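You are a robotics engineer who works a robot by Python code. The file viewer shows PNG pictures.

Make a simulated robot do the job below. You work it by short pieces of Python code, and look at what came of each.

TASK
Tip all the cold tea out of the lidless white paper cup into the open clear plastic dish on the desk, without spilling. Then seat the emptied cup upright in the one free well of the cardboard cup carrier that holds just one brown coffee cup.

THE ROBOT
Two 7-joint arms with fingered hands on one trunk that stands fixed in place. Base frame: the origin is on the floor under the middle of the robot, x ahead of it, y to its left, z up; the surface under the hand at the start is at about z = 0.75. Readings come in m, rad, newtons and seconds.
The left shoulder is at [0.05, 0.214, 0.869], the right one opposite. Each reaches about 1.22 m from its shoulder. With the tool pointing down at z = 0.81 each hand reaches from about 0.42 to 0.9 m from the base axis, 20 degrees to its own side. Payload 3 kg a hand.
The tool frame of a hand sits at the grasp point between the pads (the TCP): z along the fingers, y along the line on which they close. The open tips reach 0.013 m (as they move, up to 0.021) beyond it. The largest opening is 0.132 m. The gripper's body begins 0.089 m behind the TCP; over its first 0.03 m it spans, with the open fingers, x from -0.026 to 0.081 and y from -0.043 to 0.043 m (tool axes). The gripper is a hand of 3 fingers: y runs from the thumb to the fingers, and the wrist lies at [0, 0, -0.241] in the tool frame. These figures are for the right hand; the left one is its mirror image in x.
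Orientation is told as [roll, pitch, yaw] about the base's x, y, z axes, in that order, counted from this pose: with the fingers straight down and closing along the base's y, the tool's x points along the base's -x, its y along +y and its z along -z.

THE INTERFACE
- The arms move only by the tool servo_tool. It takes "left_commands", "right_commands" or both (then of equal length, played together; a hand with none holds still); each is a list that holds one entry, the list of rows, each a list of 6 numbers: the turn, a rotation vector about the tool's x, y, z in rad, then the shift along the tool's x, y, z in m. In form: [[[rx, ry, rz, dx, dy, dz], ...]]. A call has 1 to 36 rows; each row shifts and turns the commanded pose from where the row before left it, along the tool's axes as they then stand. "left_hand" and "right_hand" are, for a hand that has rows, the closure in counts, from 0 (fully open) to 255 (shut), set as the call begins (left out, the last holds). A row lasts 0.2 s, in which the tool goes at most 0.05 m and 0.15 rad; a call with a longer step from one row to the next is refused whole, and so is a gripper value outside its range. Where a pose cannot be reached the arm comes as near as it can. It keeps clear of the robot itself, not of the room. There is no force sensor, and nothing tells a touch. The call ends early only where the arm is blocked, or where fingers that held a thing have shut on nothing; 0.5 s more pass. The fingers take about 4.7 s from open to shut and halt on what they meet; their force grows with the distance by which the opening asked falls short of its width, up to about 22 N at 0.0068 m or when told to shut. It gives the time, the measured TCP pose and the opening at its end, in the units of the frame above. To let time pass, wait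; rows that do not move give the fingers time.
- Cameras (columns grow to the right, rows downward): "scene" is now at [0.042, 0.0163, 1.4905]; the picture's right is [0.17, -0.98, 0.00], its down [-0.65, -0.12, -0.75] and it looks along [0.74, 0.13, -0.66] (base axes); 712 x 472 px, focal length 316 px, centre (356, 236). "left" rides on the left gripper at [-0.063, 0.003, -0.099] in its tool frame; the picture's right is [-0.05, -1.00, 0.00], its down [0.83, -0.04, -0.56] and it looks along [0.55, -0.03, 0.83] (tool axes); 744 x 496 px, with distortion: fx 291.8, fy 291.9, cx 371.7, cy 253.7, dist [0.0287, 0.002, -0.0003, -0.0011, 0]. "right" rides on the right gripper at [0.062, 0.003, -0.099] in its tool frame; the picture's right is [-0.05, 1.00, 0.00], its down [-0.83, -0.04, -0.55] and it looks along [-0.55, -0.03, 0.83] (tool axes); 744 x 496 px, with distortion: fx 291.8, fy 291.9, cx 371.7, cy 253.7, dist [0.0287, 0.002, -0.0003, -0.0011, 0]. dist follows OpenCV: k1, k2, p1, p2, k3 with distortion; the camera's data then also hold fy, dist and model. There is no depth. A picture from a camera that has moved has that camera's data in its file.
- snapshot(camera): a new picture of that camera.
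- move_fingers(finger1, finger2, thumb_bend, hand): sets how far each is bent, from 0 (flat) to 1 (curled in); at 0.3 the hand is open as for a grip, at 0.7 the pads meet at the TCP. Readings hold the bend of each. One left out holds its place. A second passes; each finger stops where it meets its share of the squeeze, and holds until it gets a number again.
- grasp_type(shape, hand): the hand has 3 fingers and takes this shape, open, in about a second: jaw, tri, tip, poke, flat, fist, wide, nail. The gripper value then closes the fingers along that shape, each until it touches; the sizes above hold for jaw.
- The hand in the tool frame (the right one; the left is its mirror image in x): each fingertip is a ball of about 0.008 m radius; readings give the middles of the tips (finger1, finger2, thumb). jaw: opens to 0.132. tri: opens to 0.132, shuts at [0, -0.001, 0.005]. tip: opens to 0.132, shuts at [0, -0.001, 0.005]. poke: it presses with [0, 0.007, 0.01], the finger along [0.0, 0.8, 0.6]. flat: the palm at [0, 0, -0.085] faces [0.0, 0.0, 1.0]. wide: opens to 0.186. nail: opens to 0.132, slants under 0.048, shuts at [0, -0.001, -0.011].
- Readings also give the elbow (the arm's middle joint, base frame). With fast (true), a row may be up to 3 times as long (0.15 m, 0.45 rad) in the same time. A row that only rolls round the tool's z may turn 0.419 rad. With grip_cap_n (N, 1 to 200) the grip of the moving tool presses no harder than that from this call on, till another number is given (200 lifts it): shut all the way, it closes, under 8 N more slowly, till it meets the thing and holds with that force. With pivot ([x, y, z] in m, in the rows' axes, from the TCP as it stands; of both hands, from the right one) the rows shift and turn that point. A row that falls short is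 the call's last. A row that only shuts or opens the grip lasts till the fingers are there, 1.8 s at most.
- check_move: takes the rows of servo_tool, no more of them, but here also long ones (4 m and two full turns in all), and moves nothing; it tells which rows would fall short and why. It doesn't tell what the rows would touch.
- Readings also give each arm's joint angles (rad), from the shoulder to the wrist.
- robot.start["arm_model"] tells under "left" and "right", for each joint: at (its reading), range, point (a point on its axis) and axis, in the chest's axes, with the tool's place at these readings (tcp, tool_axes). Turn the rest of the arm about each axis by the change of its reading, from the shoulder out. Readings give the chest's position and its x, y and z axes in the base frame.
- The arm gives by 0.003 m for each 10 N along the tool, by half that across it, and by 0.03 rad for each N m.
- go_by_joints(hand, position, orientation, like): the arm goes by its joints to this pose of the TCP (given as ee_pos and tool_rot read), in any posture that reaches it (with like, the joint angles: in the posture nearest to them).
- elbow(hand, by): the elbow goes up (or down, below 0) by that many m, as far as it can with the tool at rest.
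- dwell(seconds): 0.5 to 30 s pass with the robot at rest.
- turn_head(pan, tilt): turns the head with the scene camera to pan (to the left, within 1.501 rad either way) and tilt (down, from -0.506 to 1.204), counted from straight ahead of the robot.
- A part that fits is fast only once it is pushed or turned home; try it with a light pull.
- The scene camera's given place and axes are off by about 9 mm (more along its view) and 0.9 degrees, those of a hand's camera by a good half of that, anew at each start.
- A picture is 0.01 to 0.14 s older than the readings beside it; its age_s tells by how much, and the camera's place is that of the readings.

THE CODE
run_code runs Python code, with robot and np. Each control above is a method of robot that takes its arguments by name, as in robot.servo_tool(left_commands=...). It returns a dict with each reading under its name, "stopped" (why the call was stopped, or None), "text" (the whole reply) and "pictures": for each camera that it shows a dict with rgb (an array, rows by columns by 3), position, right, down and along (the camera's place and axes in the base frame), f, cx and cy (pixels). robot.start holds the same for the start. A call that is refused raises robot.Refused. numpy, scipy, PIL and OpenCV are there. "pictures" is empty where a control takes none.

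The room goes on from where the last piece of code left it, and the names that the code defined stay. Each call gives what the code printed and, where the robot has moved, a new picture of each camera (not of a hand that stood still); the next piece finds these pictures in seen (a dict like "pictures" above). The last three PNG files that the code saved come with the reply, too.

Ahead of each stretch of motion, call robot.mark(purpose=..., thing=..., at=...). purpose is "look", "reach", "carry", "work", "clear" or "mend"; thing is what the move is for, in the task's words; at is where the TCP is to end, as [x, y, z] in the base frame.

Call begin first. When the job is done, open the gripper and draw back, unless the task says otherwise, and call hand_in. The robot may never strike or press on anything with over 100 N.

Request:
begin()

```text
The code runs in /workdir/runs/start0.
time_s: 0.0
left_ee_pos: [0.5291, 0.0727, 1.115]
left_tool_rot: [0.001, -0.001, -0.194]
left_finger_gap: 0.1318
left_shape: jaw
left_bend: [0.3, 0.3, 0.3]
left_fingertips: [[-0.0118, 0.0738, 0.0051], [0.0118, 0.0742, 0.0051], [-0.0004, -0.0756, 0.0035]]
left_joint angles: [-0.29, 0.089, 0.0, 0.323, -0.002, 0.529, 1.667]
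left_elbow: [0.2938, 0.1406, 1.4562]
right_ee_pos: [0.5379, -0.3286, 1.128]
right_tool_rot: [0.001, -0.001, -0.194]
right_finger_gap: 0.132
right_shape: jaw
right_bend: [0.3, 0.3, 0.3]
right_fingertips: [[0.0121, 0.0739, 0.0049], [-0.012, 0.0738, 0.0053], [0.0001, -0.0753, 0.0042]]
right_joint angles: [0.019, 0.086, 0.14, 0.304, -0.272, 0.553, -1.494]
right_elbow: [0.29, -0.2986, 1.4543]
chest position: [-0.0007, 0.0007, 0.9542]
chest axes: [[1.0, 0.0, 0.0], [0.0, 1.0, 0.0], [0.0, 0.0, 1.0]]
head pan, tilt: [0.175, 0.726]
at 0 s; pictures: scene, right, left
```

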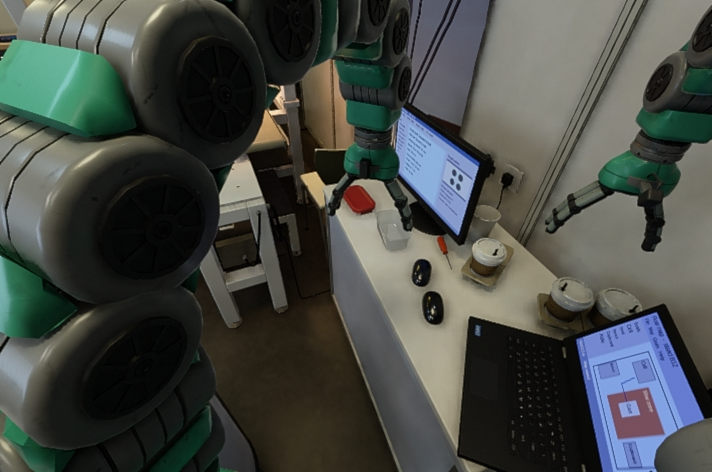

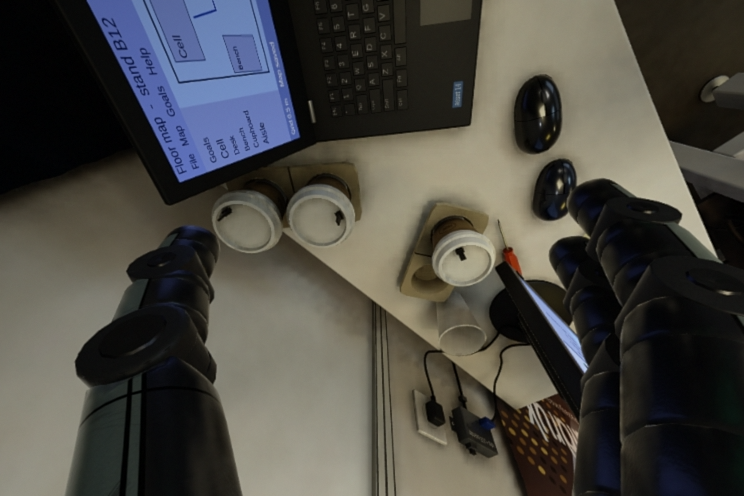

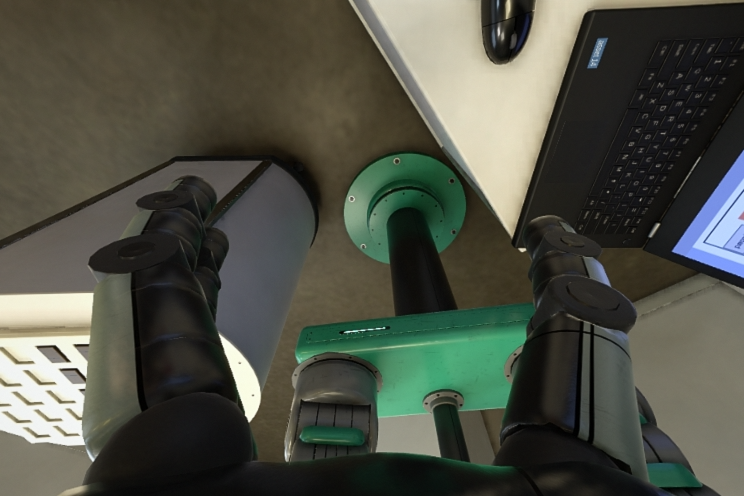

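```python
from PIL import Image
import json
S=robot.start
for k,v in S.items():
    if k not in('pictures','text'): print(k, v)
for c,p in S['pictures'].items():
    print(c,{k:(v if k!='rgb' else v.shape) for k,v in p.items()})
def crop(p,box,s,name):
    im=Image.fromarray(p['rgb']).crop(box); im=im.resize((int(im.width*s),int(im.height*s)),Image.LANCZOS); im.save(name)
crop(S['pictures']['scene'],(320,140,660,360),4,'a.png')
crop(S['pictures']['right'],(360,160,620,420),4,'b.png')
```

```text
stopped None
time_s 0.0
left_ee_pos [0.5291, 0.0727, 1.115]
left_tool_rot [0.001, -0.001, -0.194]
left_finger_gap 0.1318
left_shape jaw
left_bend [0.3, 0.3, 0.3]
left_fingertips [[-0.0118, 0.0738, 0.0051], [0.0118, 0.0742, 0.0051], [-0.0004, -0.0756, 0.0035]]
left_joint angles [-0.29, 0.089, 0.0, 0.323, -0.002, 0.529, 1.667]
left_elbow [0.2938, 0.1406, 1.4562]
right_ee_pos [0.5379, -0.3286, 1.128]
right_tool_rot [0.001, -0.001, -0.194]
right_finger_gap 0.132
right_shape jaw
right_bend [0.3, 0.3, 0.3]
right_fingertips [[0.0121, 0.0739, 0.0049], [-0.012, 0.0738, 0.0053], [0.0001, -0.0753, 0.0042]]
right_joint angles [0.019, 0.086, 0.14, 0.304, -0.272, 0.553, -1.494]
right_elbow [0.29, -0.2986, 1.4543]
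chest position [-0.0007, 0.0007, 0.9542]
chest axes [[1.0, 0.0, 0.0], [0.0, 1.0, 0.0], [0.0, 0.0, 1.0]]
head pan, tilt [0.175, 0.726]
arm_model {'left': {'at': [-0.2892, 0.08901, 0.00052, 0.32219, -0.00122, 0.52849, 1.66627], 'range': [[-2.46091, 2.46091], [-0.41888, 0.64577], [-0.62832, 0.62832], [-0.29671, 0.64577], [-2.86234, 2.86234], [-0.68068, 0.68068], [-3.00197, 3.00197]], 'point': [[0.05, 0.2138, -0.085], [0.0693, 0.208, 0.15], [0.1077, 0.1966, 0.2962], [0.2932, 0.1418, 0.5037], [0.3658, 0.1202, 0.5048], [0.5284, 0.0718, 0.4032], [0.5285, 0.0718, 0.3432]], 'axis': [[0.0, 0.0, 1.0], [0.8556, 2.8754, 0.0], [-1.8489, 0.5501, 0.528], [1.1395, 3.8343, -0.0047], [-0.9585, 0.2848, -0.0149], [0.8546, 2.8757, 0.0], [-0.0002, 0.0001, 1.0]], 'slides': [False, False, False, False, False, False, False], 'tcp': [0.5285, 0.0718, 0.1618], 'tool_axes': [[-0.9813, 0.1923, -0.0002], [0.1923, 0.9813, 0.0], [0.0002, -0.0001, -1.0]]}, 'right': {'at': [0.02007, 0.08622, 0.14032, 0.30281, -0.2721, 0.55275, -1.49487], 'range': [[-2.46091, 2.46091], [-0.41888, 0.64577], [-0.62832, 0.62832], [-0.29671, 0.64577], [-2.86234, 2.86234], [-0.68068, 0.68068], [-3.00197, 3.00197]], 'point': [[0.05, -0.2137, -0.085], [0.0695, -0.2141, 0.1501], [0.1079, -0.2255, 0.2959], [0.2908, -0.3003, 0.5025], [0.3658, -0.3092, 0.5091], [0.5373, -0.3295, 0.4163], [0.5372, -0.3295, 0.3563]], 'axis': [[0.0, 0.0, -1.0], [0.06, 2.9994, 0.0], [1.9331, -0.0386, -0.5115], [0.36, 3.8371, 1.0709], [0.9893, -0.1171, 0.0871], [0.3528, 2.9792, 0.0001], [-0.0003, 0.0001, -1.0]], 'slides': [False, False, False, False, False, False, False], 'tcp': [0.5372, -0.3295, 0.1749], 'tool_axes': [[-0.9813, 0.1926, 0.0003], [0.1926, 0.9813, 0.0], [-0.0003, 0.0001, -1.0]]}}
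scene {'position': array([0.042 , 0.0163, 1.4905]), 'right': array([ 0.174 , -0.9847,  0.    ]), 'down': array([-0.6534, -0.1155, -0.7481]), 'along': array([ 0.7367,  0.1302, -0.6635]), 'f': 315.8, 'cx': 356.0, 'cy': 236.0, 'age_s': 0.048, 'rgb': (472, 712, 3)}
right {'position': array([ 0.4762, -0.3142,  1.2288]), 'right': array([ 2.439e-01,  9.699e-01, -6.000e-04]), 'down': array([ 0.8072, -0.2026,  0.5543]), 'along': array([ 0.5376, -0.1357, -0.8323]), 'f': 291.8, 'cx': 371.7, 'cy': 253.7, 'fy': 291.9, 'dist': array([ 0.0287,  0.002 , -0.0003, -0.0011,  0.    ]), 'model': 'radial', 'age_s': 0.045, 'rgb': (496, 744, 3)}
left {'position': array([0.5912, 0.0637, 1.215 ]), 'right': array([-1.411e-01, -9.900e-01, -5.000e-04]), 'down': array([-0.8234,  0.117 ,  0.5553]), 'along': array([-0.5497,  0.0787, -0.8317]), 'f': 291.8, 'cx': 371.7, 'cy': 253.7, 'fy': 291.9, 'dist': array([ 0.0287,  0.002 , -0.0003, -0.0011,  0.    ]), 'model': 'radial', 'age_s': 0.042, 'rgb': (496, 744, 3)}
at 0 s; pictures: a.png, b.png
```

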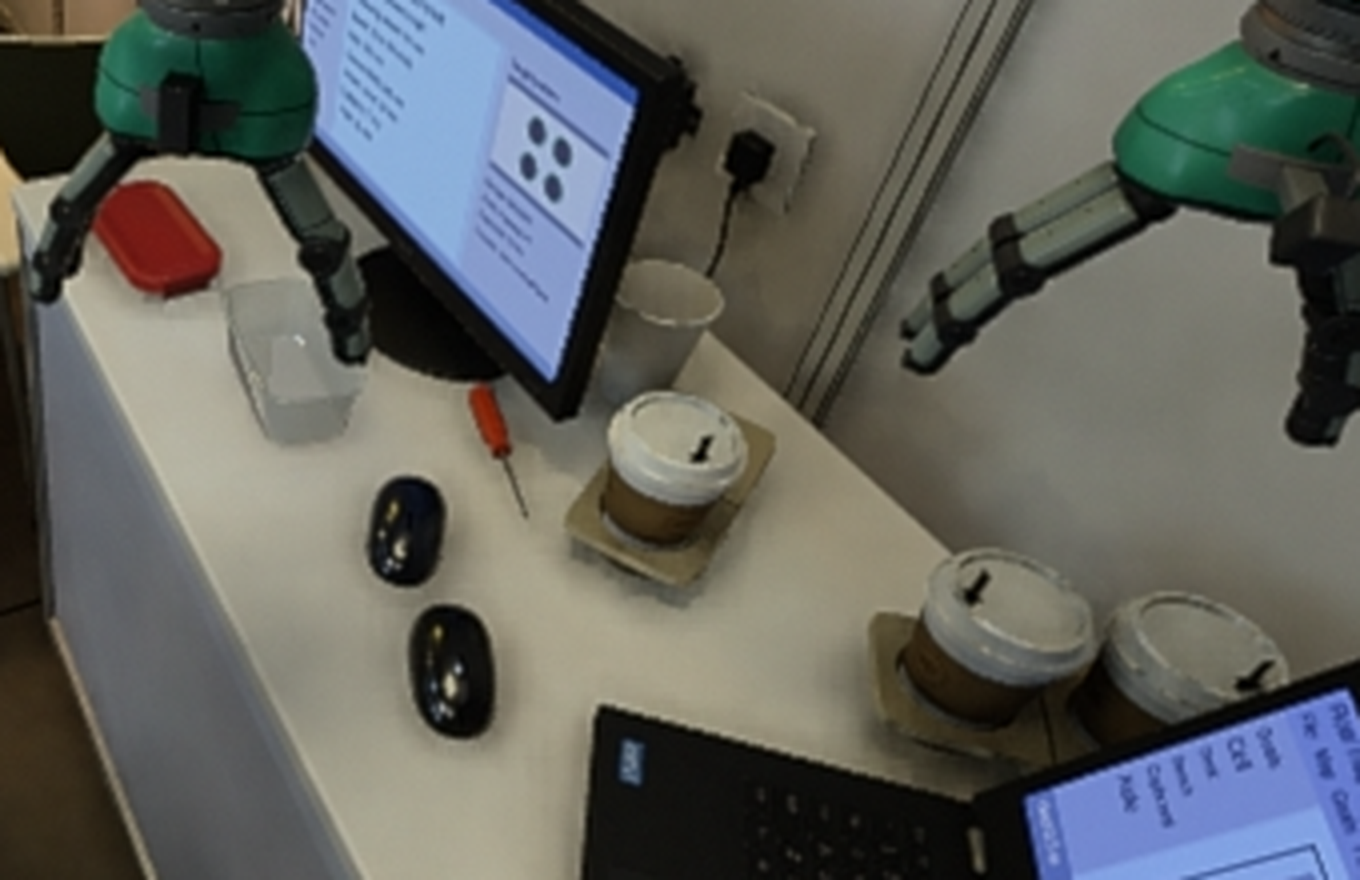

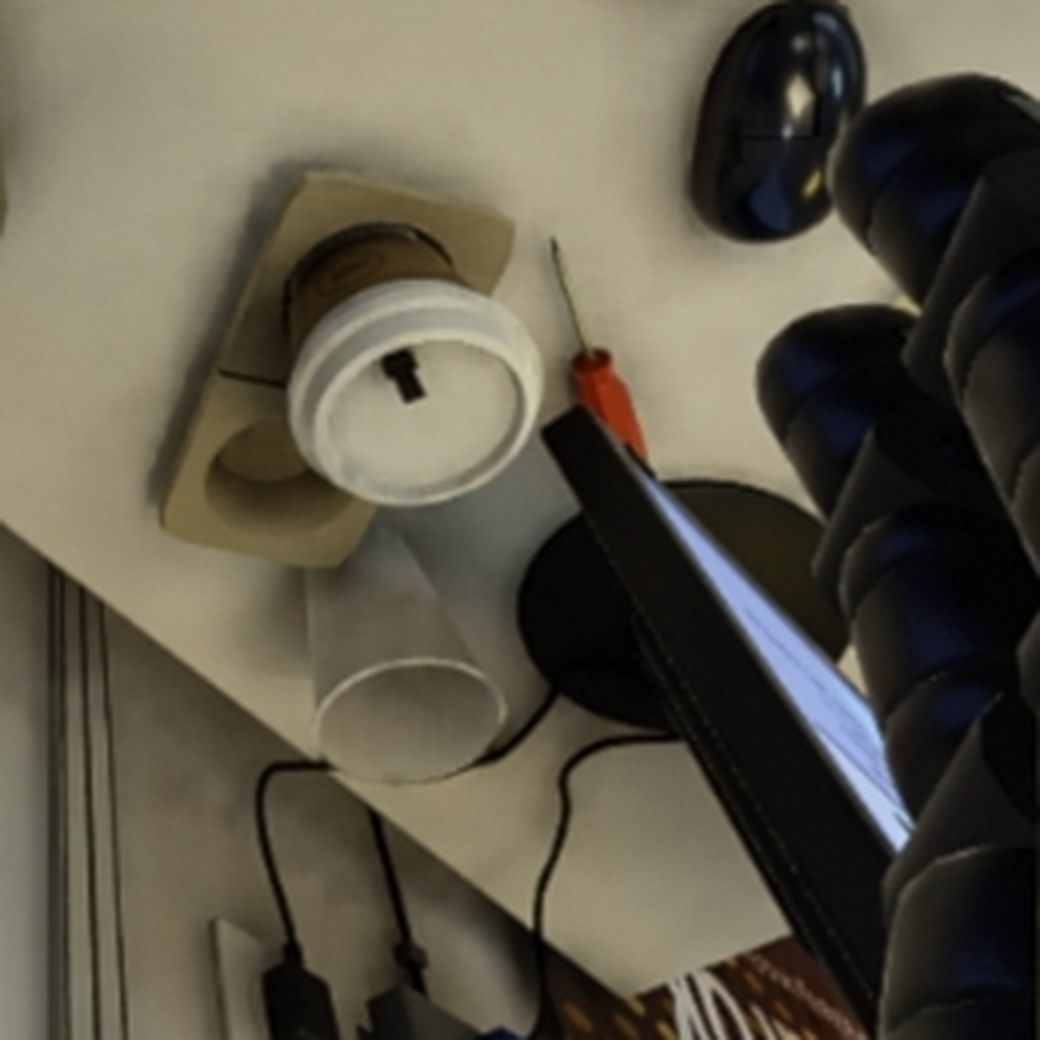

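```python
import cv2
from scipy.spatial.transform import Rotation as Rot
def ray(p,u,v):
    K=np.array([[p['f'],0,p['cx']],[0,p.get('fy',p['f']),p['cy']],[0,0,1.]])
    d=p.get('dist',None)
    if d is None: d=np.zeros(5)
    x,y=cv2.undistortPoints(np.array([[[u,v]]],float),K,np.array(d,float))[0,0]
    r=np.array(p['right'])*x+np.array(p['down'])*y+np.array(p['along'])
    return np.array(p['position'],float), r/np.linalg.norm(r)
def onz(p,u,v,z):
    o,r=ray(p,u,v); return o+r*(z-o[2])/r[2]
def proj(p,X):
    X=np.atleast_2d(X)-np.array(p['position'])
    M=np.array([p['right'],p['down'],p['along']])
    c=X@M.T
    K=np.array([[p['f'],0,p['cx']],[0,p.get('fy',p['f']),p['cy']],[0,0,1.]])
    d=p.get('dist',None)
    if d is None: d=np.zeros(5)
    uv,_=cv2.projectPoints(c.reshape(-1,1,3),np.zeros(3),np.zeros(3),K,np.array(d,float))
    return uv.reshape(-1,2)
def tri(*obs):
    A=np.zeros((3,3));b=np.zeros(3);L=[]
    for p,u,v in obs:
        o,r=ray(p,u,v);M=np.eye(3)-np.outer(r,r);A+=M;b+=M@o;L.append((o,M))
    X=np.linalg.solve(A,b)
    return X.round(4),[round(float(np.linalg.norm(M@(X-o))),4) for o,M in L]
s0=S['pictures']['scene'];r0=S['pictures']['right'];l0=S['pictures']['left']
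A=lambda x,y:(s0,320+x/4-.5,140+y/4-.5)
B=lambda x,y:(r0,360+x/4-.5,160+y/4-.5)
print('screw tip',tri(A(527,517),B(553,238)))
print('screw neck',tri(A(503,455),B(592,360)))
print('lid hole',tri(A(703,450),B(404,375)))
print('lid ctr',tri(A(680,435),B(425,412)))
print('cup rim ctr',tri(A(668,293),B(410,720)))
print('carrier c1',tri(A(566,522),B(515,222)))
print('carrier c2',tri(A(683,590),B(307,172)))
print('carrier c3',tri(A(776,435),B(162,527)))
print('mon bottom corner',tri(A(565,420),B(560,420)))
print('laptop corner',tri((s0,469.5,316.5),(r0,470,125)),tri((s0,469.5,316.5),(l0,586,11)))
print('mouse',tri(A(405,530),B(780,120)))
print('plug',tri(A(748,155),(r0,435,412)))
```

```text
screw tip (array([ 0.7561, -0.1582,  0.7623]), [0.0041, 0.0041])
screw neck (array([ 0.824 , -0.142 ,  0.7631]), [0.0054, 0.0054])
lid hole (array([ 0.7233, -0.2509,  0.884 ]), [0.0049, 0.0049])
lid ctr (array([ 0.75  , -0.2425,  0.8722]), [0.0052, 0.0052])
cup rim ctr (array([ 0.927 , -0.2593,  0.8674]), [0.0044, 0.0044])
carrier c1 (array([ 0.7308, -0.181 ,  0.7868]), [0.0031, 0.0031])
carrier c2 (array([ 0.6914, -0.2618,  0.7746]), [0.0053, 0.0053])
carrier c3 (array([ 0.859 , -0.355 ,  0.7858]), [0.0036, 0.0036])
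mon bottom corner (array([ 0.8058, -0.1775,  0.8244]), [0.0048, 0.0048])
laptop corner (array([ 0.588 , -0.1972,  0.7603]), [0.0054, 0.0054]) (array([ 0.5959, -0.2043,  0.7415]), [0.0014, 0.0014])
mouse (array([ 0.726 , -0.0656,  0.7601]), [0.0026, 0.0026])
plug (array([ 1.08 , -0.335,  0.911]), [0.0024, 0.0024])
at 0 s; pictures: none, as the robot has not moved
```

```python
def topview(p,z,name,xr=(0.4,1.3),yr=(-0.6,0.3),s=1100):
    xs=np.arange(xr[1],xr[0],-1/s);ys=np.arange(yr[1],yr[0],-1/s)
    X,Y=np.meshgrid(xs,ys,indexing='ij')
    P=np.stack([X.ravel(),Y.ravel(),np.full(X.size,z)],1)
    uv=proj(p,P).reshape(*X.shape,2).astype(np.float32)
    im=cv2.remap(p['rgb'],uv[...,0],uv[...,1],cv2.INTER_CUBIC)
    im=np.ascontiguousarray(im)
    for x in np.arange(np.ceil(xr[0]*10)/10,xr[1],.1):
        r=int((xr[1]-x)*s);cv2.line(im,(0,r),(im.shape[1],r),(0,255,255),1);cv2.putText(im,'%.1f'%x,(2,r-2),0,.5,(255,255,0),1)
    for y in np.arange(np.ceil(yr[0]*10)/10,yr[1],.1):
        c=int((yr[1]-y)*s);cv2.line(im,(c,0),(c,im.shape[0]),(0,255,255),1);cv2.putText(im,'%.1f'%y,(c+2,14),0,.5,(255,255,0),1)
    Image.fromarray(im).save(name)
topview(s0,.75,'a.png');topview(r0,.75,'b.png')
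crop(s0,(300,60,560,300),5,'c.png')
```

```text
at 0 s; pictures: a.png, b.png, c.png
```

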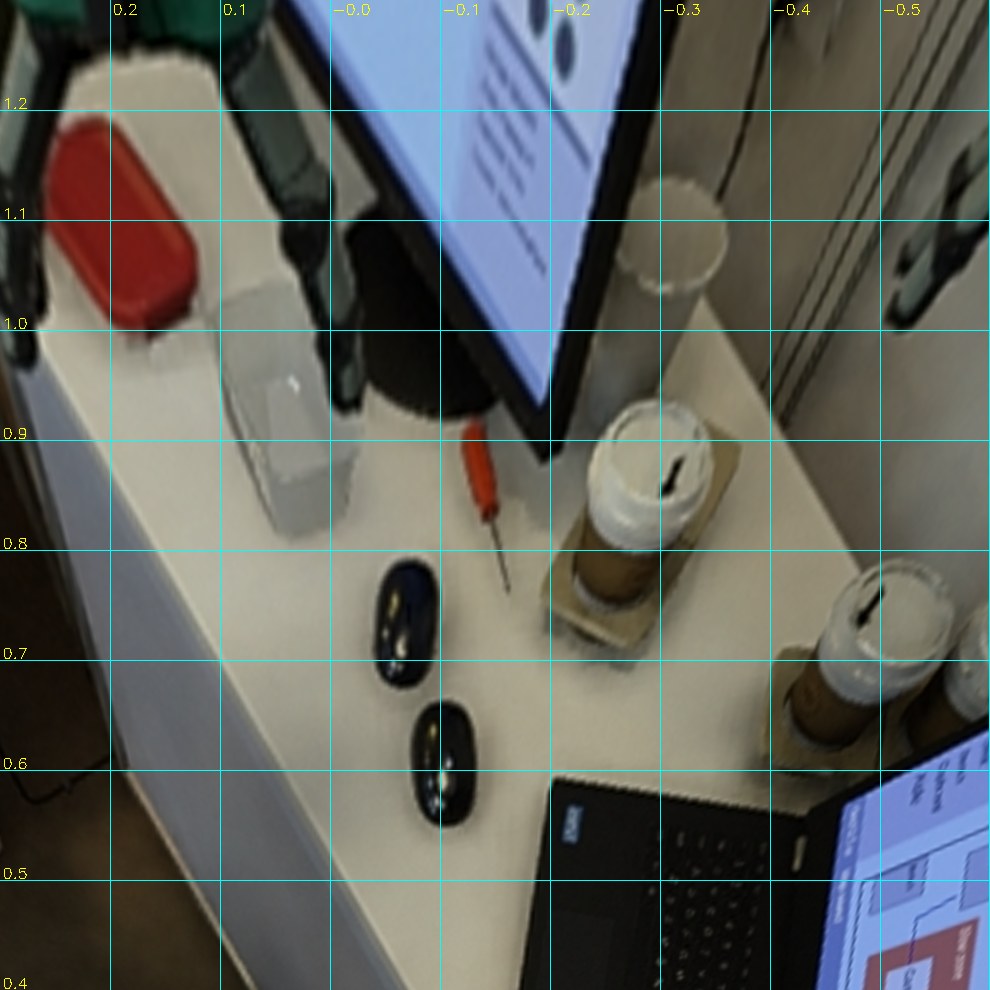

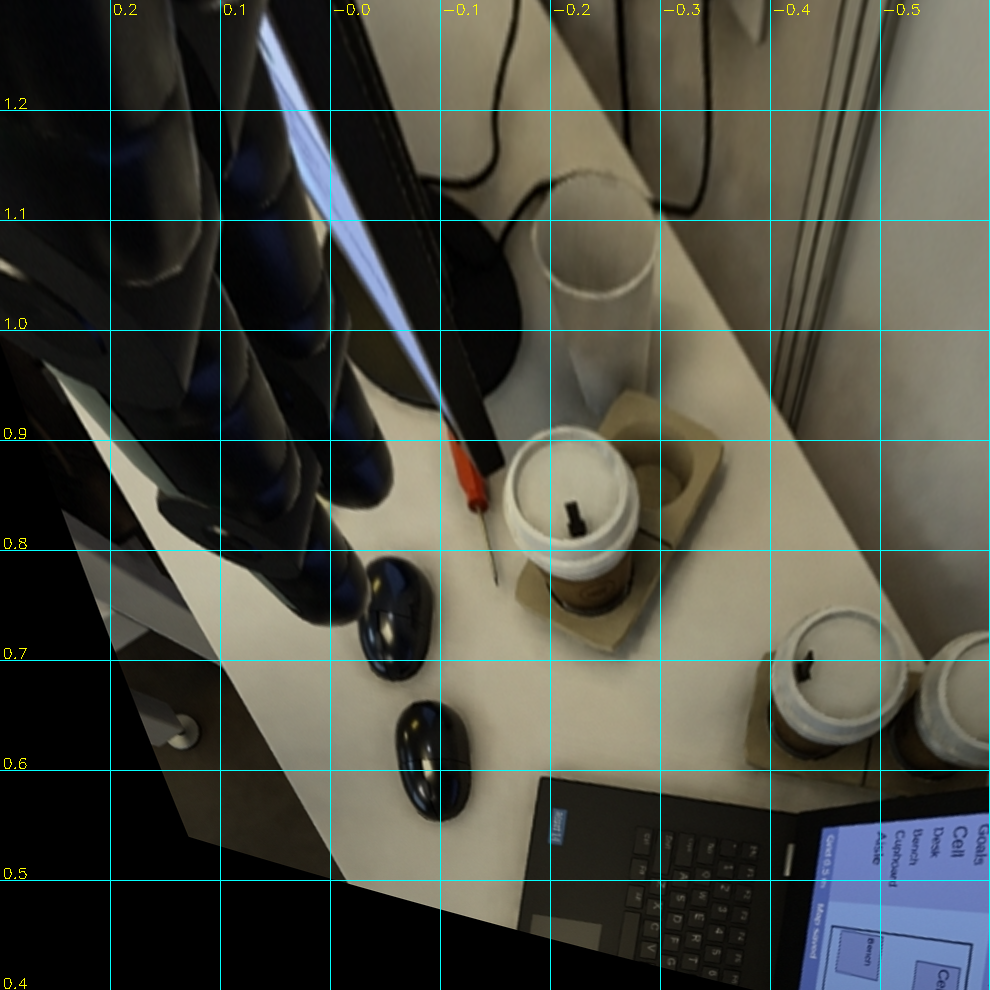

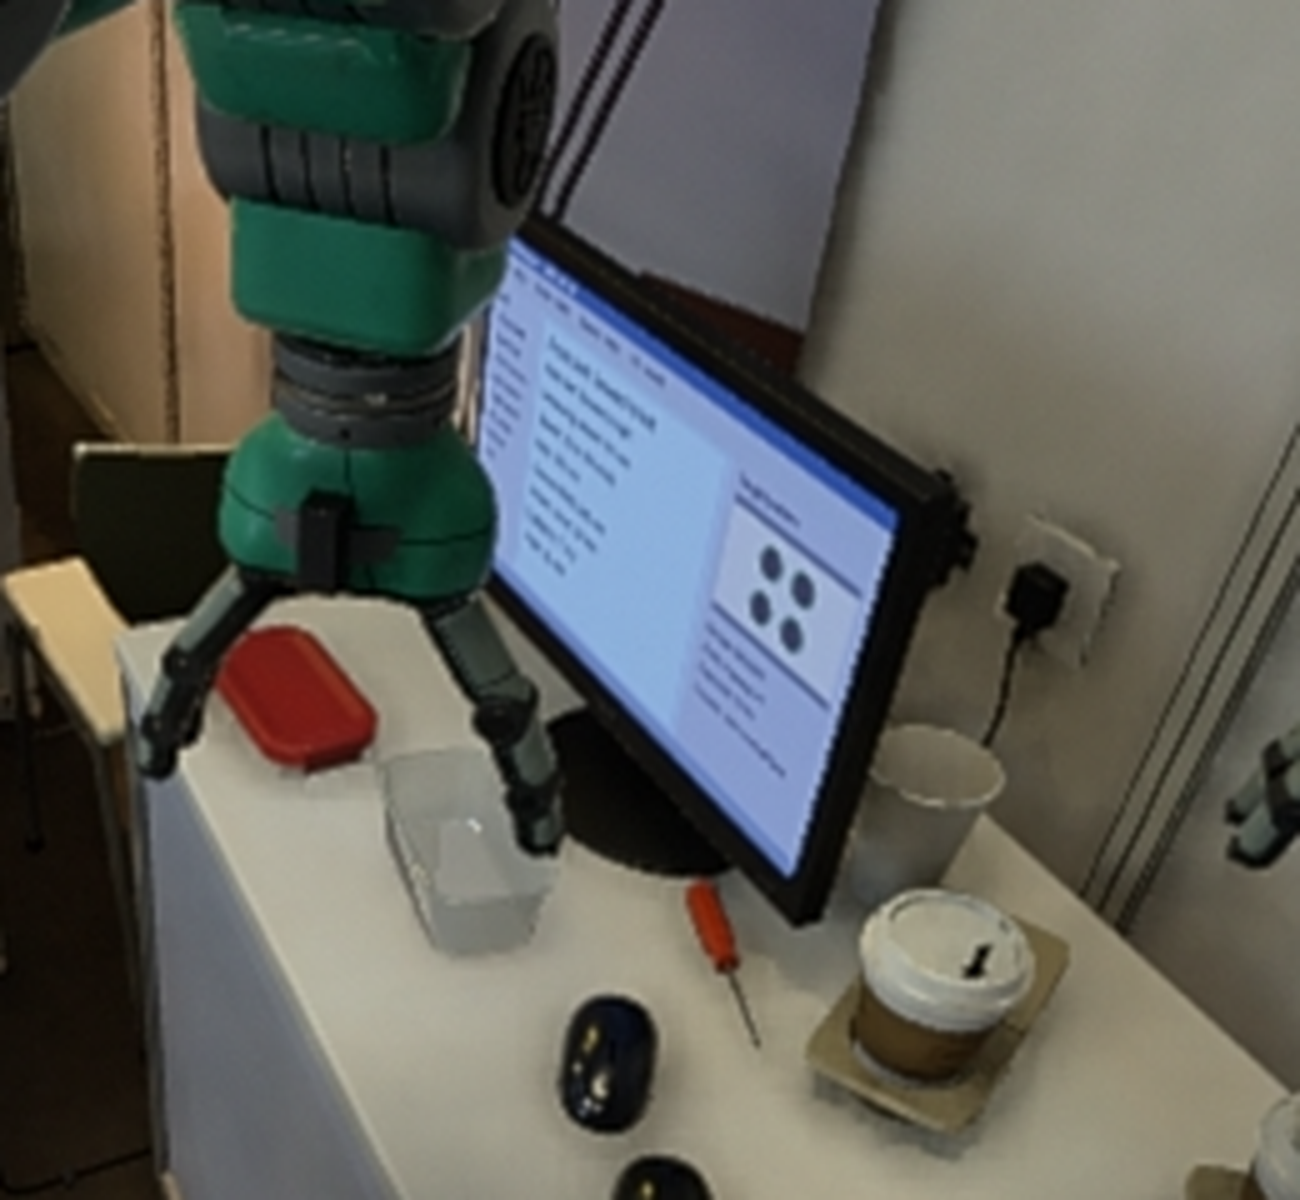

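```python
C=lambda x,y:(s0,300+x/5-.5,60+y/5-.5)
def plane_of(a,b):
    o,r1=ray(*a);_,r2=ray(*b);n=np.cross(r1,r2);return o,n/np.linalg.norm(n)
def hit(a,pl):
    o,r=ray(*a);return (o+r*((pl[0]-o)@pl[1])/(r@pl[1])).round(4)
plb=plane_of(B(541,432),B(872,1030))
plf=plane_of(B(582,405),B(890,870))
print('back edge',hit(C(822,915),plb),hit(C(948,487),plb))
print('front edge',hit(C(800,925),plf),hit(C(920,505),plf))
for z in (0.825,): print('bottom edge',onz(*C(800,925),z),onz(*C(490,595),z))
for z in (1.08,1.1,): print('top edge',onz(*C(920,505),z),onz(*C(520,215),z))
for z in (.79,.80,.81):
    print(z,[onz(*C(*q),z).round(3) for q in [(378,752),(490,745),(558,885),(428,905)]])
print('base',[onz(*C(*q),.75).round(3) for q in [(440,952),(530,945)]])
crop(s0,(360,195,430,265),14,'a.png')
crop(s0,(450,190,530,300),10,'b.png')
crop(r0,(390,190,520,370),6,'c.png')
```

```text
back edge [ 0.8046 -0.187   0.829 ] [ 0.8203 -0.1882  1.1099]
front edge [ 0.7911 -0.1725  0.8307] [ 0.7962 -0.1714  1.111 ]
bottom edge [ 0.79755017 -0.17414362  0.825     ] [1.15081541 0.04384984 0.825     ]
top edge [ 0.85780493 -0.18676668  1.08      ] [1.27034779 0.05284665 1.08      ]
top edge [ 0.81805804 -0.17687305  1.1       ] [1.21050137 0.05106606 1.1       ]
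0.79 [array([0.975, 0.11 , 0.79 ]), array([0.998, 0.029, 0.79 ]), array([ 0.849, -0.028,  0.79 ]), array([0.814, 0.056, 0.79 ])]
0.8 [array([0.962, 0.108, 0.8  ]), array([0.984, 0.029, 0.8  ]), array([ 0.838, -0.027,  0.8  ]), array([0.803, 0.055, 0.8  ])]
0.81 [array([0.948, 0.107, 0.81 ]), array([0.971, 0.029, 0.81 ]), array([ 0.826, -0.026,  0.81 ]), array([0.792, 0.054, 0.81 ])]
base [array([0.813, 0.045, 0.75 ]), array([ 0.831, -0.014,  0.75 ])]
at 0 s; pictures: a.png, b.png, c.png
```

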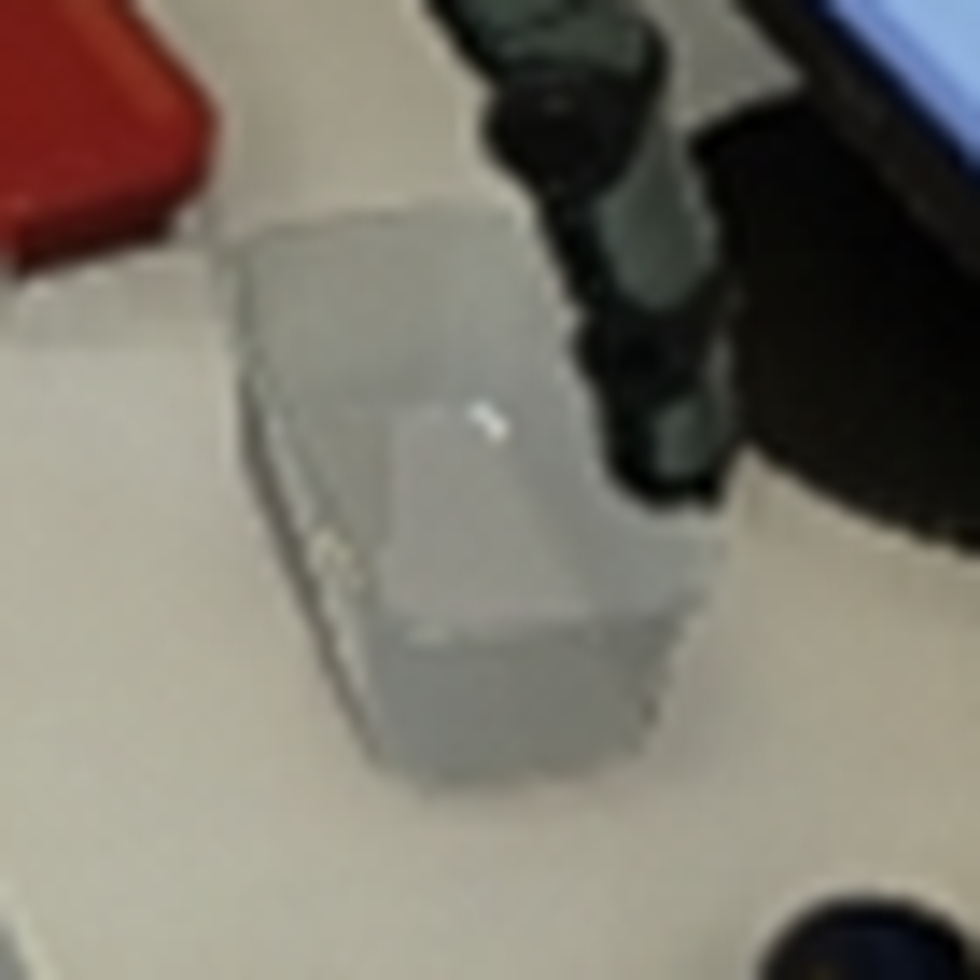

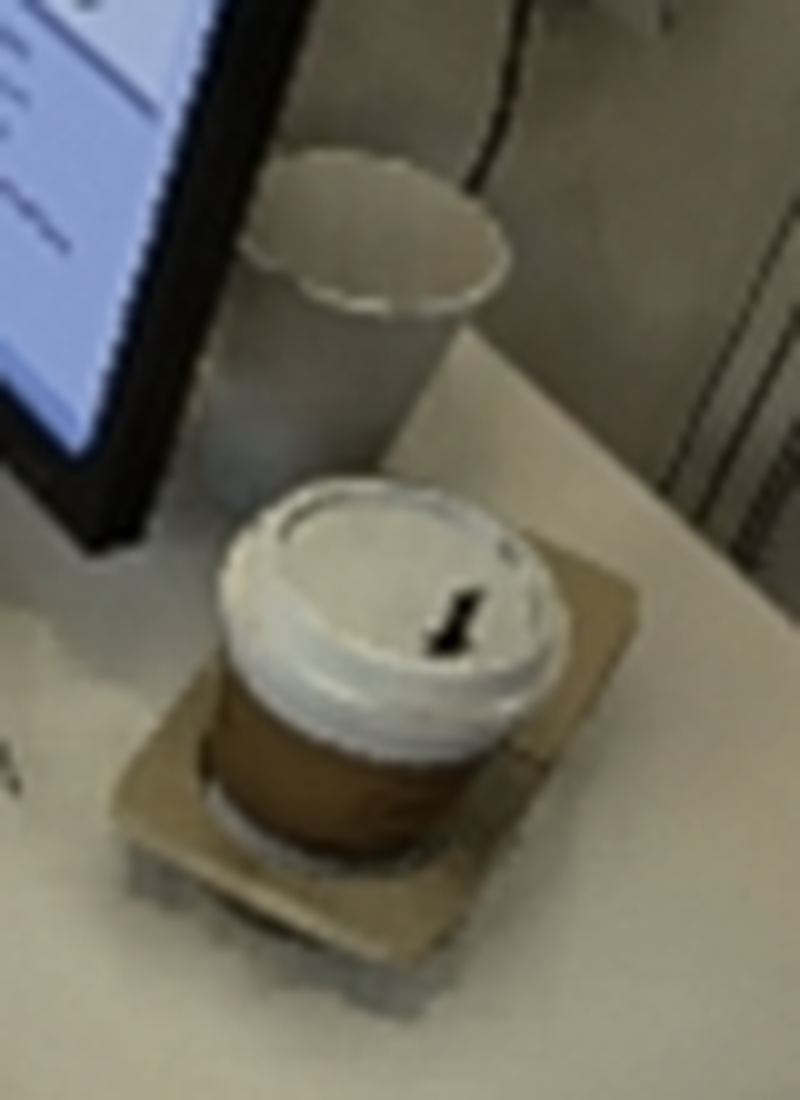

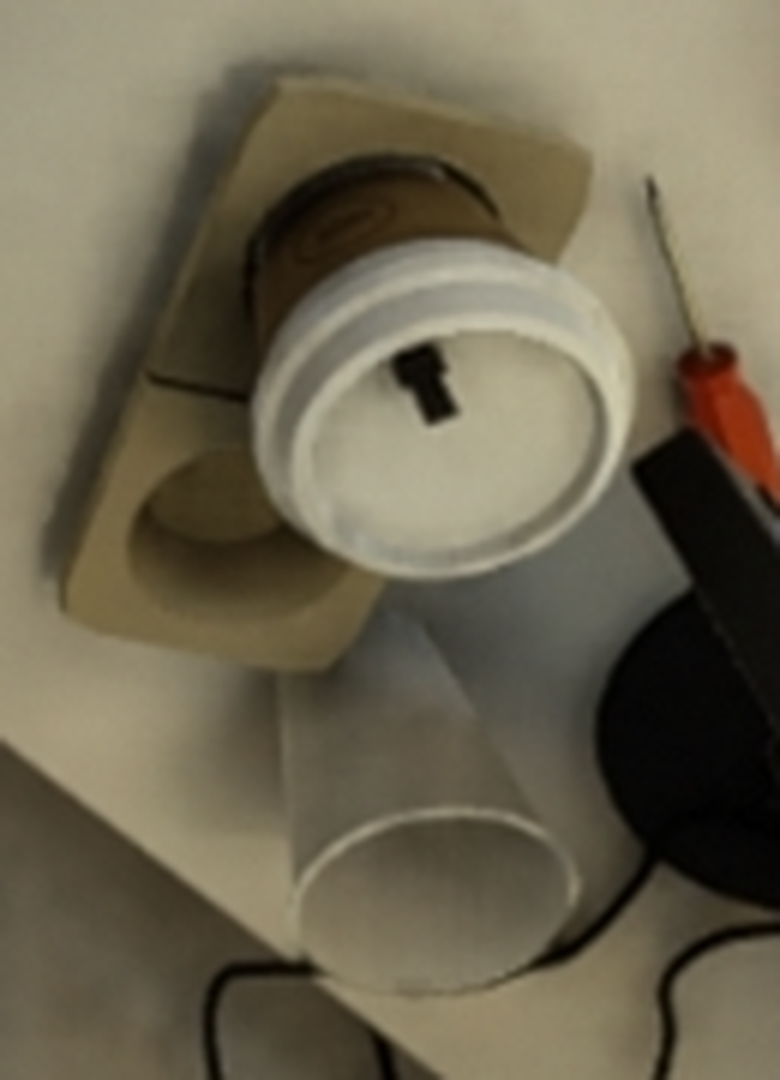

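```python
from scipy.optimize import least_squares
from scipy.spatial.transform import Slerp
D=np.deg2rad
R0=np.diag([-1.,1,-1])
def Rof(rpy): return Rot.from_euler('xyz',rpy).as_matrix()@R0
def rpy_of(R): return Rot.from_matrix(R@R0).as_euler('xyz')
def Rh(h,ph,ro=0):
    h,ph=D(h),D(ph)
    z=np.array([np.cos(ph)*np.cos(h),np.cos(ph)*np.sin(h),-np.sin(ph)]);x=np.array([np.sin(ph)*np.cos(h),np.sin(ph)*np.sin(h),np.cos(ph)])
    return np.stack([x,np.cross(z,x),z],1)@Rot.from_rotvec([0,0,D(ro)]).as_matrix()
AM=S['arm_model'];CH=np.array(S['chest position'])
def fk(q,side='right'):
    m=AM[side];R=np.eye(3);t=np.zeros(3);pts=[]
    for i in range(7):
        p=np.array(m['point'][i]);pts.append(R@p+t+CH)
        Ri=Rot.from_rotvec(np.array(m['axis'][i])*(q[i]-m['at'][i])).as_matrix()
        t=t+R@(p-Ri@p);R=R@Ri
    return R@np.array(m['tcp'])+t+CH,R@np.array(m['tool_axes']).T,np.array(pts)
def ik(p,R,q0,side='right'):
    m=AM[side];rg=np.array(m['range']);w=np.linalg.norm(m['axis'],axis=1)
    def f(q):
        a,b,_=fk(q,side);return np.r_[(a-p)*10,Rot.from_matrix(b@R.T).as_rotvec()*3,(q-q0)*w*.02]
    r=least_squares(f,np.clip(q0,rg[:,0]+1e-3,rg[:,1]-1e-3),bounds=(rg[:,0],rg[:,1]))
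    return r.x,np.linalg.norm(r.fun[:6])
def rows_of(poses,p0,Rs):
    rows=[];p,R=np.array(p0,float),Rs
    for pn,Rn in poses:
        rows.append([float(v) for v in np.r_[Rot.from_matrix(R.T@Rn).as_rotvec(),R.T@(np.array(pn)-p)]]);p,R=np.array(pn,float),Rn
    return rows
last=S
def cur(side='right'): return np.array(last[side+'_ee_pos']),Rof(last[side+'_tool_rot'])
q=np.array(S['right_joint angles']);q[6]=1.5
for name,p,R in [('pre',[.78,-.32,1.05],Rh(20,50)),('grasp',[.927,-.255,.84],Rh(20,50)),('lift',[.88,-.28,1.0],Rh(20,50)),('round',[.68,-.17,1.0],Rh(20,50)),('dish',[.86,.06,.92],Rh(20,50)),('well',[.83,-.29,.845],Rh(-25,50))]:
    q,e=ik(np.array(p),R,q);print(name,q.round(2),round(e,3),fk(q)[2][[3,5]].round(2).tolist())
p0,Rs=cur()
poses=[([.65,-.32,1.1],Rh(5,70,-90)),([.78,-.32,1.05],Rh(20,50)),([.927,-.255,.84],Rh(20,50)),([.88,-.28,1.0],Rh(20,50)),([.68,-.17,1.0],Rh(20,50)),([.86,.06,.92],Rh(20,50)),([.68,-.17,1.0],Rh(0,50)),([.83,-.29,.845],Rh(-25,50))]
rw=rows_of(poses,p0,Rs);print(np.round(rw,2))
print(robot.check_move(right_commands=[rw])['text'])
```

```text
pre [-0.06  0.21  0.29  0.21  0.    0.35  0.78] 0.0 [[0.39, -0.35, 1.33], [0.63, -0.37, 1.24]]
grasp [ 0.06  0.46  0.07 -0.03  0.33  0.4   1.02] 0.296 [[0.49, -0.29, 1.05], [0.75, -0.3, 1.02]]
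lift [ 0.11  0.42  0.06 -0.1   0.33  0.56  1.11] 0.001 [[0.49, -0.31, 1.1], [0.73, -0.33, 1.19]]
round [ 1.05  0.47 -0.63 -0.28  0.29  0.68  1.7 ] 0.214 [[0.39, -0.33, 1.02], [0.56, -0.23, 1.19]]
dish [-0.14  0.44 -0.13 -0.07  0.02  0.47  1.64] 0.002 [[0.47, -0.1, 1.08], [0.71, 0.01, 1.1]]
well [ 0.05  0.57 -0.07 -0.25 -0.35  0.59  1.91] 0.0 [[0.45, -0.21, 0.92], [0.69, -0.22, 1.03]]
[[-0.3  -0.22  1.28 -0.11  0.03  0.03]
 [-0.16  0.36  1.32 -0.01  0.1   0.09]
 [ 0.    0.    0.   -0.01 -0.01  0.26]
 [ 0.    0.    0.    0.06  0.01 -0.16]
 [ 0.    0.    0.   -0.12 -0.17 -0.1 ]
 [ 0.    0.    0.    0.14 -0.15  0.22]
 [-0.22  0.    0.27 -0.14  0.15 -0.22]
 [-0.28  0.    0.33  0.02  0.12  0.22]]
every row is in reach
right fingertips at the last pose, as now bent (base frame): [[0.809, -0.363, 0.849], [0.792, -0.355, 0.834], [0.863, -0.224, 0.842]]
at 0 s; pictures: scene
```

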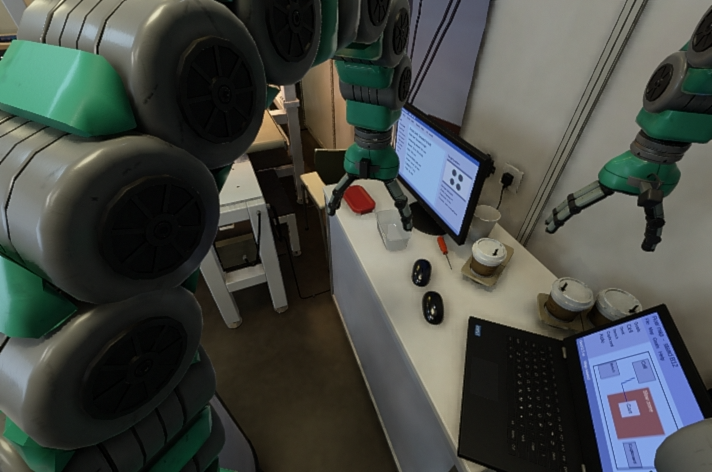

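```python
def sample(fn,vmax=.04,wmax=.13,ramp=3,nmin=3):
    ss=np.linspace(0,1,401);P=[fn(s) for s in ss]
    c=[0]
    for (a,Ra),(b,Rb) in zip(P,P[1:]):
        c.append(c[-1]+max(np.linalg.norm(np.array(b)-a)/vmax,Rot.from_matrix(Ra.T@Rb).magnitude()/wmax,1e-9))
    c=np.array(c);n=nmin
    while True:
        k=np.arange(n)+.5;v=np.sin(np.minimum(1,np.minimum(k,n-k)/ramp)*np.pi/2)**1.5
        if v.sum()>=c[-1]:break
        n+=1
    t=np.cumsum(v)/v.sum()*c[-1]
    sv=np.interp(t,c,ss)
    return [fn(s) for s in sv],sv
def show(r,side='right'):
    print('t',r['time_s'],'stopped',r['stopped'])
    for k in('ee_pos','tool_rot','finger_gap','bend','fingertips','joint angles','elbow'):print(k,r[side+'_'+k])
p0,Rs=cur();pl,Rl=cur('left')
pre=np.array([.80,-.335,1.0])
poses,sv=sample(lambda s:(p0+(pre-p0)*s,Rh(25,90-40*s,-143.9*(1-s))),wmax=.14)
rwR=rows_of(poses,p0,Rs)
plT=np.array([.535,.29,1.115])
rwL=rows_of([(pl+(plT-pl)*s,Rot.from_rotvec([0,0,.44*s]).as_matrix()@Rl) for s in sv],pl,Rl)
print(len(rwR));print(robot.check_move(right_commands=[rwR],left_commands=[rwL])['text'])
for dx in (0,.03,.06):
    ps=poses[3::4]+[poses[-1],([.927+dx,-.255,.845],Rh(25,50)),([.92+dx,-.26,.93],Rh(25,50))]
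    print(dx,robot.check_move(right_commands=[rows_of(ps,p0,Rs)])['text'])
```

```text
22
every row is in reach
left fingertips at the last pose, as now bent (base frame): [[0.528, 0.364, 1.111], [0.505, 0.358, 1.111], [0.553, 0.216, 1.112]]
right fingertips at the last pose, as now bent (base frame): [[0.842, -0.398, 1.004], [0.825, -0.406, 0.989], [0.77, -0.267, 0.997]]
0 every row is in reach
right fingertips at the last pose, as now bent (base frame): [[0.962, -0.323, 0.934], [0.945, -0.331, 0.918], [0.89, -0.192, 0.927]]
0.03 every row is in reach
right fingertips at the last pose, as now bent (base frame): [[0.992, -0.323, 0.934], [0.975, -0.33, 0.919], [0.92, -0.192, 0.927]]
0.06 every row is in reach
right fingertips at the last pose, as now bent (base frame): [[1.022, -0.323, 0.934], [1.005, -0.33, 0.918], [0.95, -0.192, 0.927]]
at 0 s; pictures: scene
```

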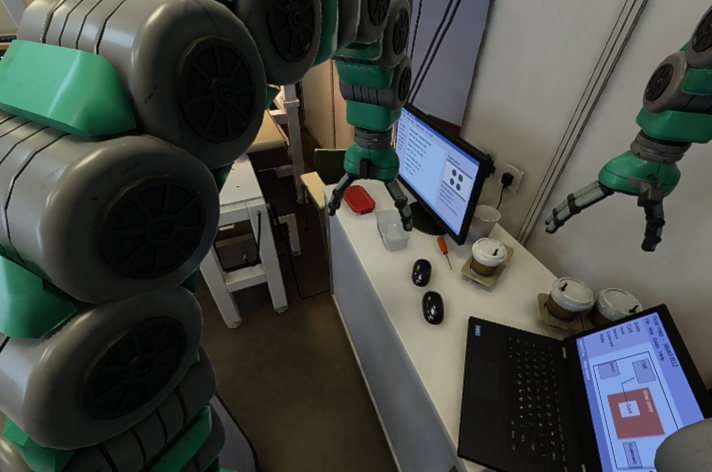

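```python
PH=50
def Rpour(h,th,be):
    # h: heading of the tool's z at this tilt
    R=Rot.from_rotvec([0,D(th),0]).as_matrix()@Rh(-be,PH)
    h0=np.arctan2(R[1,2],R[0,2]);p=D(h)-h0
    return Rot.from_rotvec([0,0,p]).as_matrix()@R,np.rad2deg(p)
def lip_tool(be,d=.024,r=.043):
    return Rh(-be,PH).T@np.array([r,0,d])+np.array([0,0,.004])
ps=poses[3::4]+[poses[-1],([.927,-.255,.845],Rh(25,50)),([.80,-.33,1.0],Rh(25,50)),([.69,-.18,1.0],Rh(20,50)),([.78,-.02,1.0],Rh(20,50))]
q=np.array([-0.14,0.44,-0.13,-0.02,0.02,0.47,1.64])
for h,th,z in [(20,0,.95),(20,25,.92),(25,45,.87),(28,60,.85),(30,75,.835),(30,90,.83),(30,105,.83),(30,120,.84)]:
    R,p=Rpour(h,th,45);t=np.array([.915,.05,z])-R@lip_tool(45);ps.append((t,R))
    q,e=ik(t,R,q)
    print(th,round(p),t.round(3),'wrist',(t-.241*R[:,2]).round(3),q.round(2),round(e,2))
rl=[[0,0,0,0,0,0] for _ in ps];rl[0]=rows_of([(plT,Rot.from_rotvec([0,0,.44]).as_matrix()@Rl)],pl,Rl)[0]
print(robot.check_move(right_commands=[rows_of(ps,p0,Rs)],left_commands=[rl])['text'])
```

```text
0 65 [0.894 0.01  0.929] wrist [ 0.749 -0.043  1.114] [-0.3   0.42  0.04 -0.03  0.06  0.43  1.45] 0.09
25 99 [0.921 0.001 0.92 ] wrist [ 0.816 -0.037  1.134] [-0.29  0.42  0.04 -0.03  0.04  0.47  0.74] 0.64
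45 141 [0.95  0.019 0.887] wrist [ 0.84  -0.032  1.095] [-0.29  0.44  0.04 -0.03  0.09  0.43 -0.08] 0.85
60 162 [0.953 0.036 0.878] wrist [ 0.819 -0.036  1.066] [-0.29  0.45  0.05 -0.03  0.16  0.38 -0.53] 0.71
75 174 [0.946 0.045 0.873] wrist [ 0.786 -0.048  1.026] [-0.28  0.46  0.06 -0.03  0.29  0.32 -0.88] 0.46
90 179 [0.936 0.048 0.875] wrist [ 0.75  -0.059  0.984] [-0.27  0.49  0.07 -0.03  0.48  0.26 -1.21] 0.2
105 182 [0.924 0.048 0.879] wrist [ 0.721 -0.068  0.937] [-0.23  0.52  0.09 -0.03  0.9   0.19 -1.73] 0.07
120 183 [0.911 0.048 0.889] wrist [ 0.702 -0.073  0.892] [-0.34  0.57  0.17  0.04  2.05  0.2  -3.  ] 0.1
right hand would fall short: row 17, 18 (row 17: joint 3, 7 at its end (1 is at the shoulder); short by 0.005 m and 0.087 rad; another posture of the arm reaches the last pose)
left fingertips at the last pose, as now bent (base frame): [[0.528, 0.364, 1.11], [0.505, 0.358, 1.11], [0.553, 0.216, 1.111]]
right fingertips at the last pose, as now bent (base frame): [[0.881, 0.107, 0.925], [0.889, 0.094, 0.944], [0.942, -0.003, 0.843]]
at 0 s; pictures: scene
```

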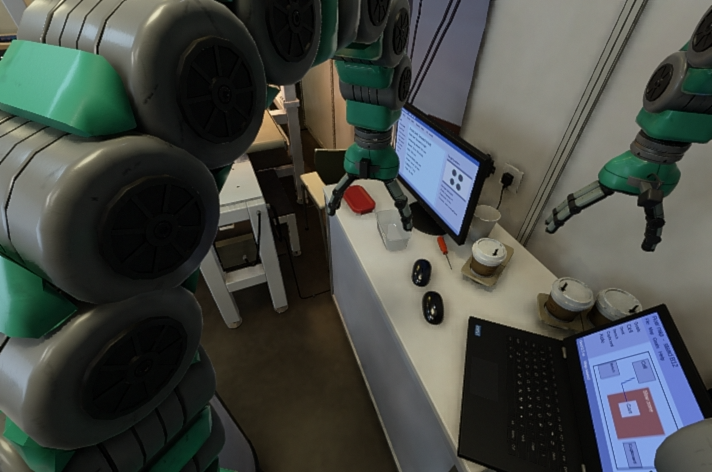

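```python
base=poses[3::4]+[poses[-1],([.927,-.255,.845],Rh(25,50)),([.80,-.33,1.0],Rh(25,50)),([.69,-.18,1.0],Rh(20,50)),([.78,-.02,1.0],Rh(20,50))]
def test(seq):
    ps=list(base)
    for h,th,be,z in seq:
        R,p=Rpour(h,th,be);t=np.array([.915,.05,z])-R@lip_tool(be);ps.append((t,R))
    rl=[[0,0,0,0,0,0] for _ in ps];rl[0]=rows_of([(plT,Rot.from_rotvec([0,0,.44]).as_matrix()@Rl)],pl,Rl)[0]
    return robot.check_move(right_commands=[rows_of(ps,p0,Rs)],left_commands=[rl])['text'].split('\n')[0]
for he in (25,20,15,10,5):
  for be in (45,55,30):
    print(he,be,test([(20,0,45,.95),(20,25,45,.92),(25,45,45,.87),(25,60,45,.85),((25+he)/2,75,45,.835),(he,90,(45+be)/2,.83),(he,100,be,.83),(he,110,be,.83),(he,120,be,.84),(he,130,be,.86)]))
```

```text
25 45 right hand would fall short: row 17, 18, 19, 20 (row 17: joint 3, 7 at its end (1 is at the shoulder); short by 0.004 m and 0.052 rad; another posture of the arm reaches the last pose)
25 55 right hand would fall short: row 17, 18, 19, 20 (row 17: joint 3, 7 at its end (1 is at the shoulder); short by 0.006 m and 0.105 rad; another posture of the arm reaches the last pose)
25 30 right hand would fall short: row 18, 19, 20 (row 18: joint 3, 7 at its end (1 is at the shoulder); short by 0.01 m and 0.175 rad; another posture of the arm reaches the last pose)
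20 45 every row is in reach
20 55 every row is in reach
20 30 every row is in reach
15 45 every row is in reach
15 55 every row is in reach
15 30 every row is in reach
10 45 every row is in reach
10 55 every row is in reach
10 30 every row is in reach
5 45 every row is in reach
5 55 every row is in reach
5 30 every row is in reach
at 0 s; pictures: scene
```

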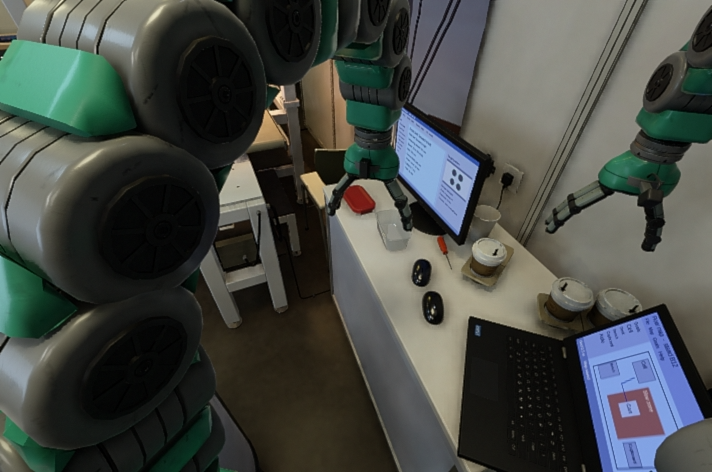

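```python
robot.mark(purpose='reach',thing='lidless white paper cup',at=[float(v) for v in pre])
last=robot.servo_tool(right_commands=[rwR],left_commands=[rwL],right_hand=0)
show(last);show(last,'left')
LOG=[S,last]
```

```text
t 4.9 stopped None
ee_pos [0.8003, -0.337, 1.0005]
tool_rot [0.0, 0.699, -2.702]
finger_gap 0.132
bend [0.3, 0.3, 0.3]
fingertips [[0.0121, 0.0739, 0.0049], [-0.012, 0.0738, 0.0053], [0.0001, -0.0753, 0.0042]]
joint angles [0.171, 0.213, 0.162, 0.325, 0.384, 0.246, 0.469]
elbow [0.4118, -0.3688, 1.3291]
t 4.9 stopped None
ee_pos [0.5355, 0.2884, 1.1155]
tool_rot [-0.001, 0.0, 0.244]
finger_gap 0.1318
bend [0.3, 0.3, 0.3]
fingertips [[-0.0118, 0.0738, 0.0051], [0.0118, 0.0742, 0.0051], [-0.0004, -0.0756, 0.0035]]
joint angles [0.061, 0.08, 0.066, 0.33, -0.129, 0.527, 1.721]
elbow [0.2925, 0.266, 1.4609]
at 5 s; pictures: scene, right, left
```

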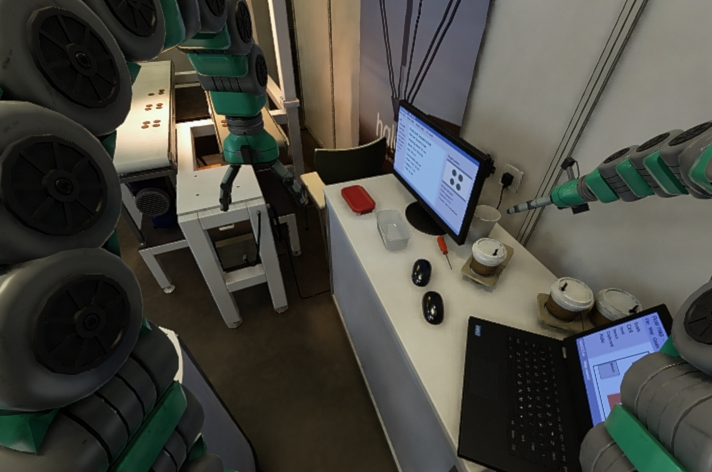

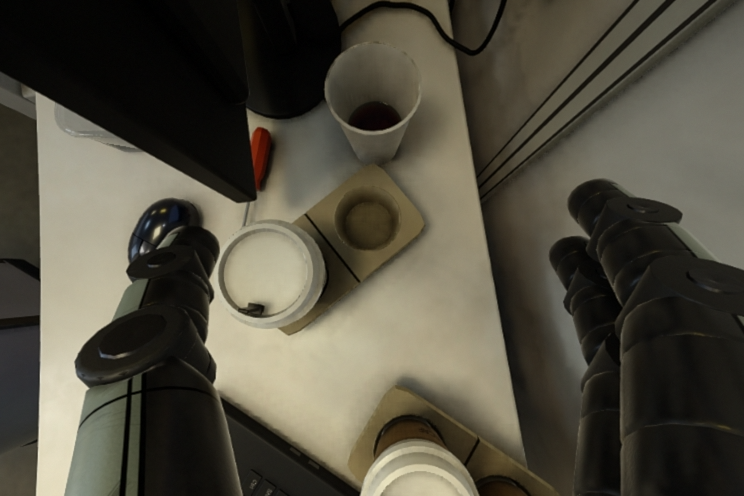

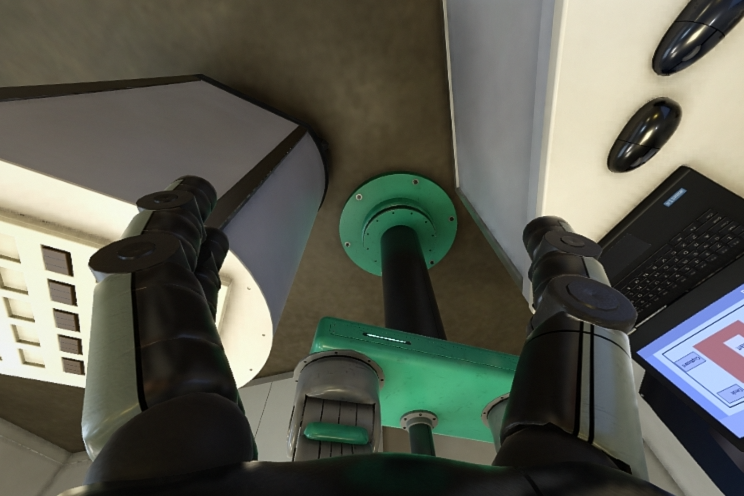

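```python
s1,r1,l1=seen['scene'],seen['right'],seen['left'];L1=last
print({k:v for k,v in r1.items() if k!='rgb'})
crop(r1,(200,20,460,350),4,'a.png')
crop(s1,(360,195,430,265),14,'b.png')
crop(r1,(30,70,290,270),4,'c.png')
```

```text
{'position': array([ 0.7872, -0.3467,  1.117 ]), 'right': array([ 0.3898, -0.9204, -0.03  ]), 'down': array([-0.9167, -0.3848, -0.1074]), 'along': array([ 0.0872,  0.0694, -0.9938]), 'f': 291.8, 'cx': 371.7, 'cy': 253.7, 'fy': 291.9, 'dist': array([ 0.0287,  0.002 , -0.0003, -0.0011,  0.    ]), 'model': 'radial', 'age_s': 0.035}
at 5 s; pictures: a.png, b.png, c.png
```

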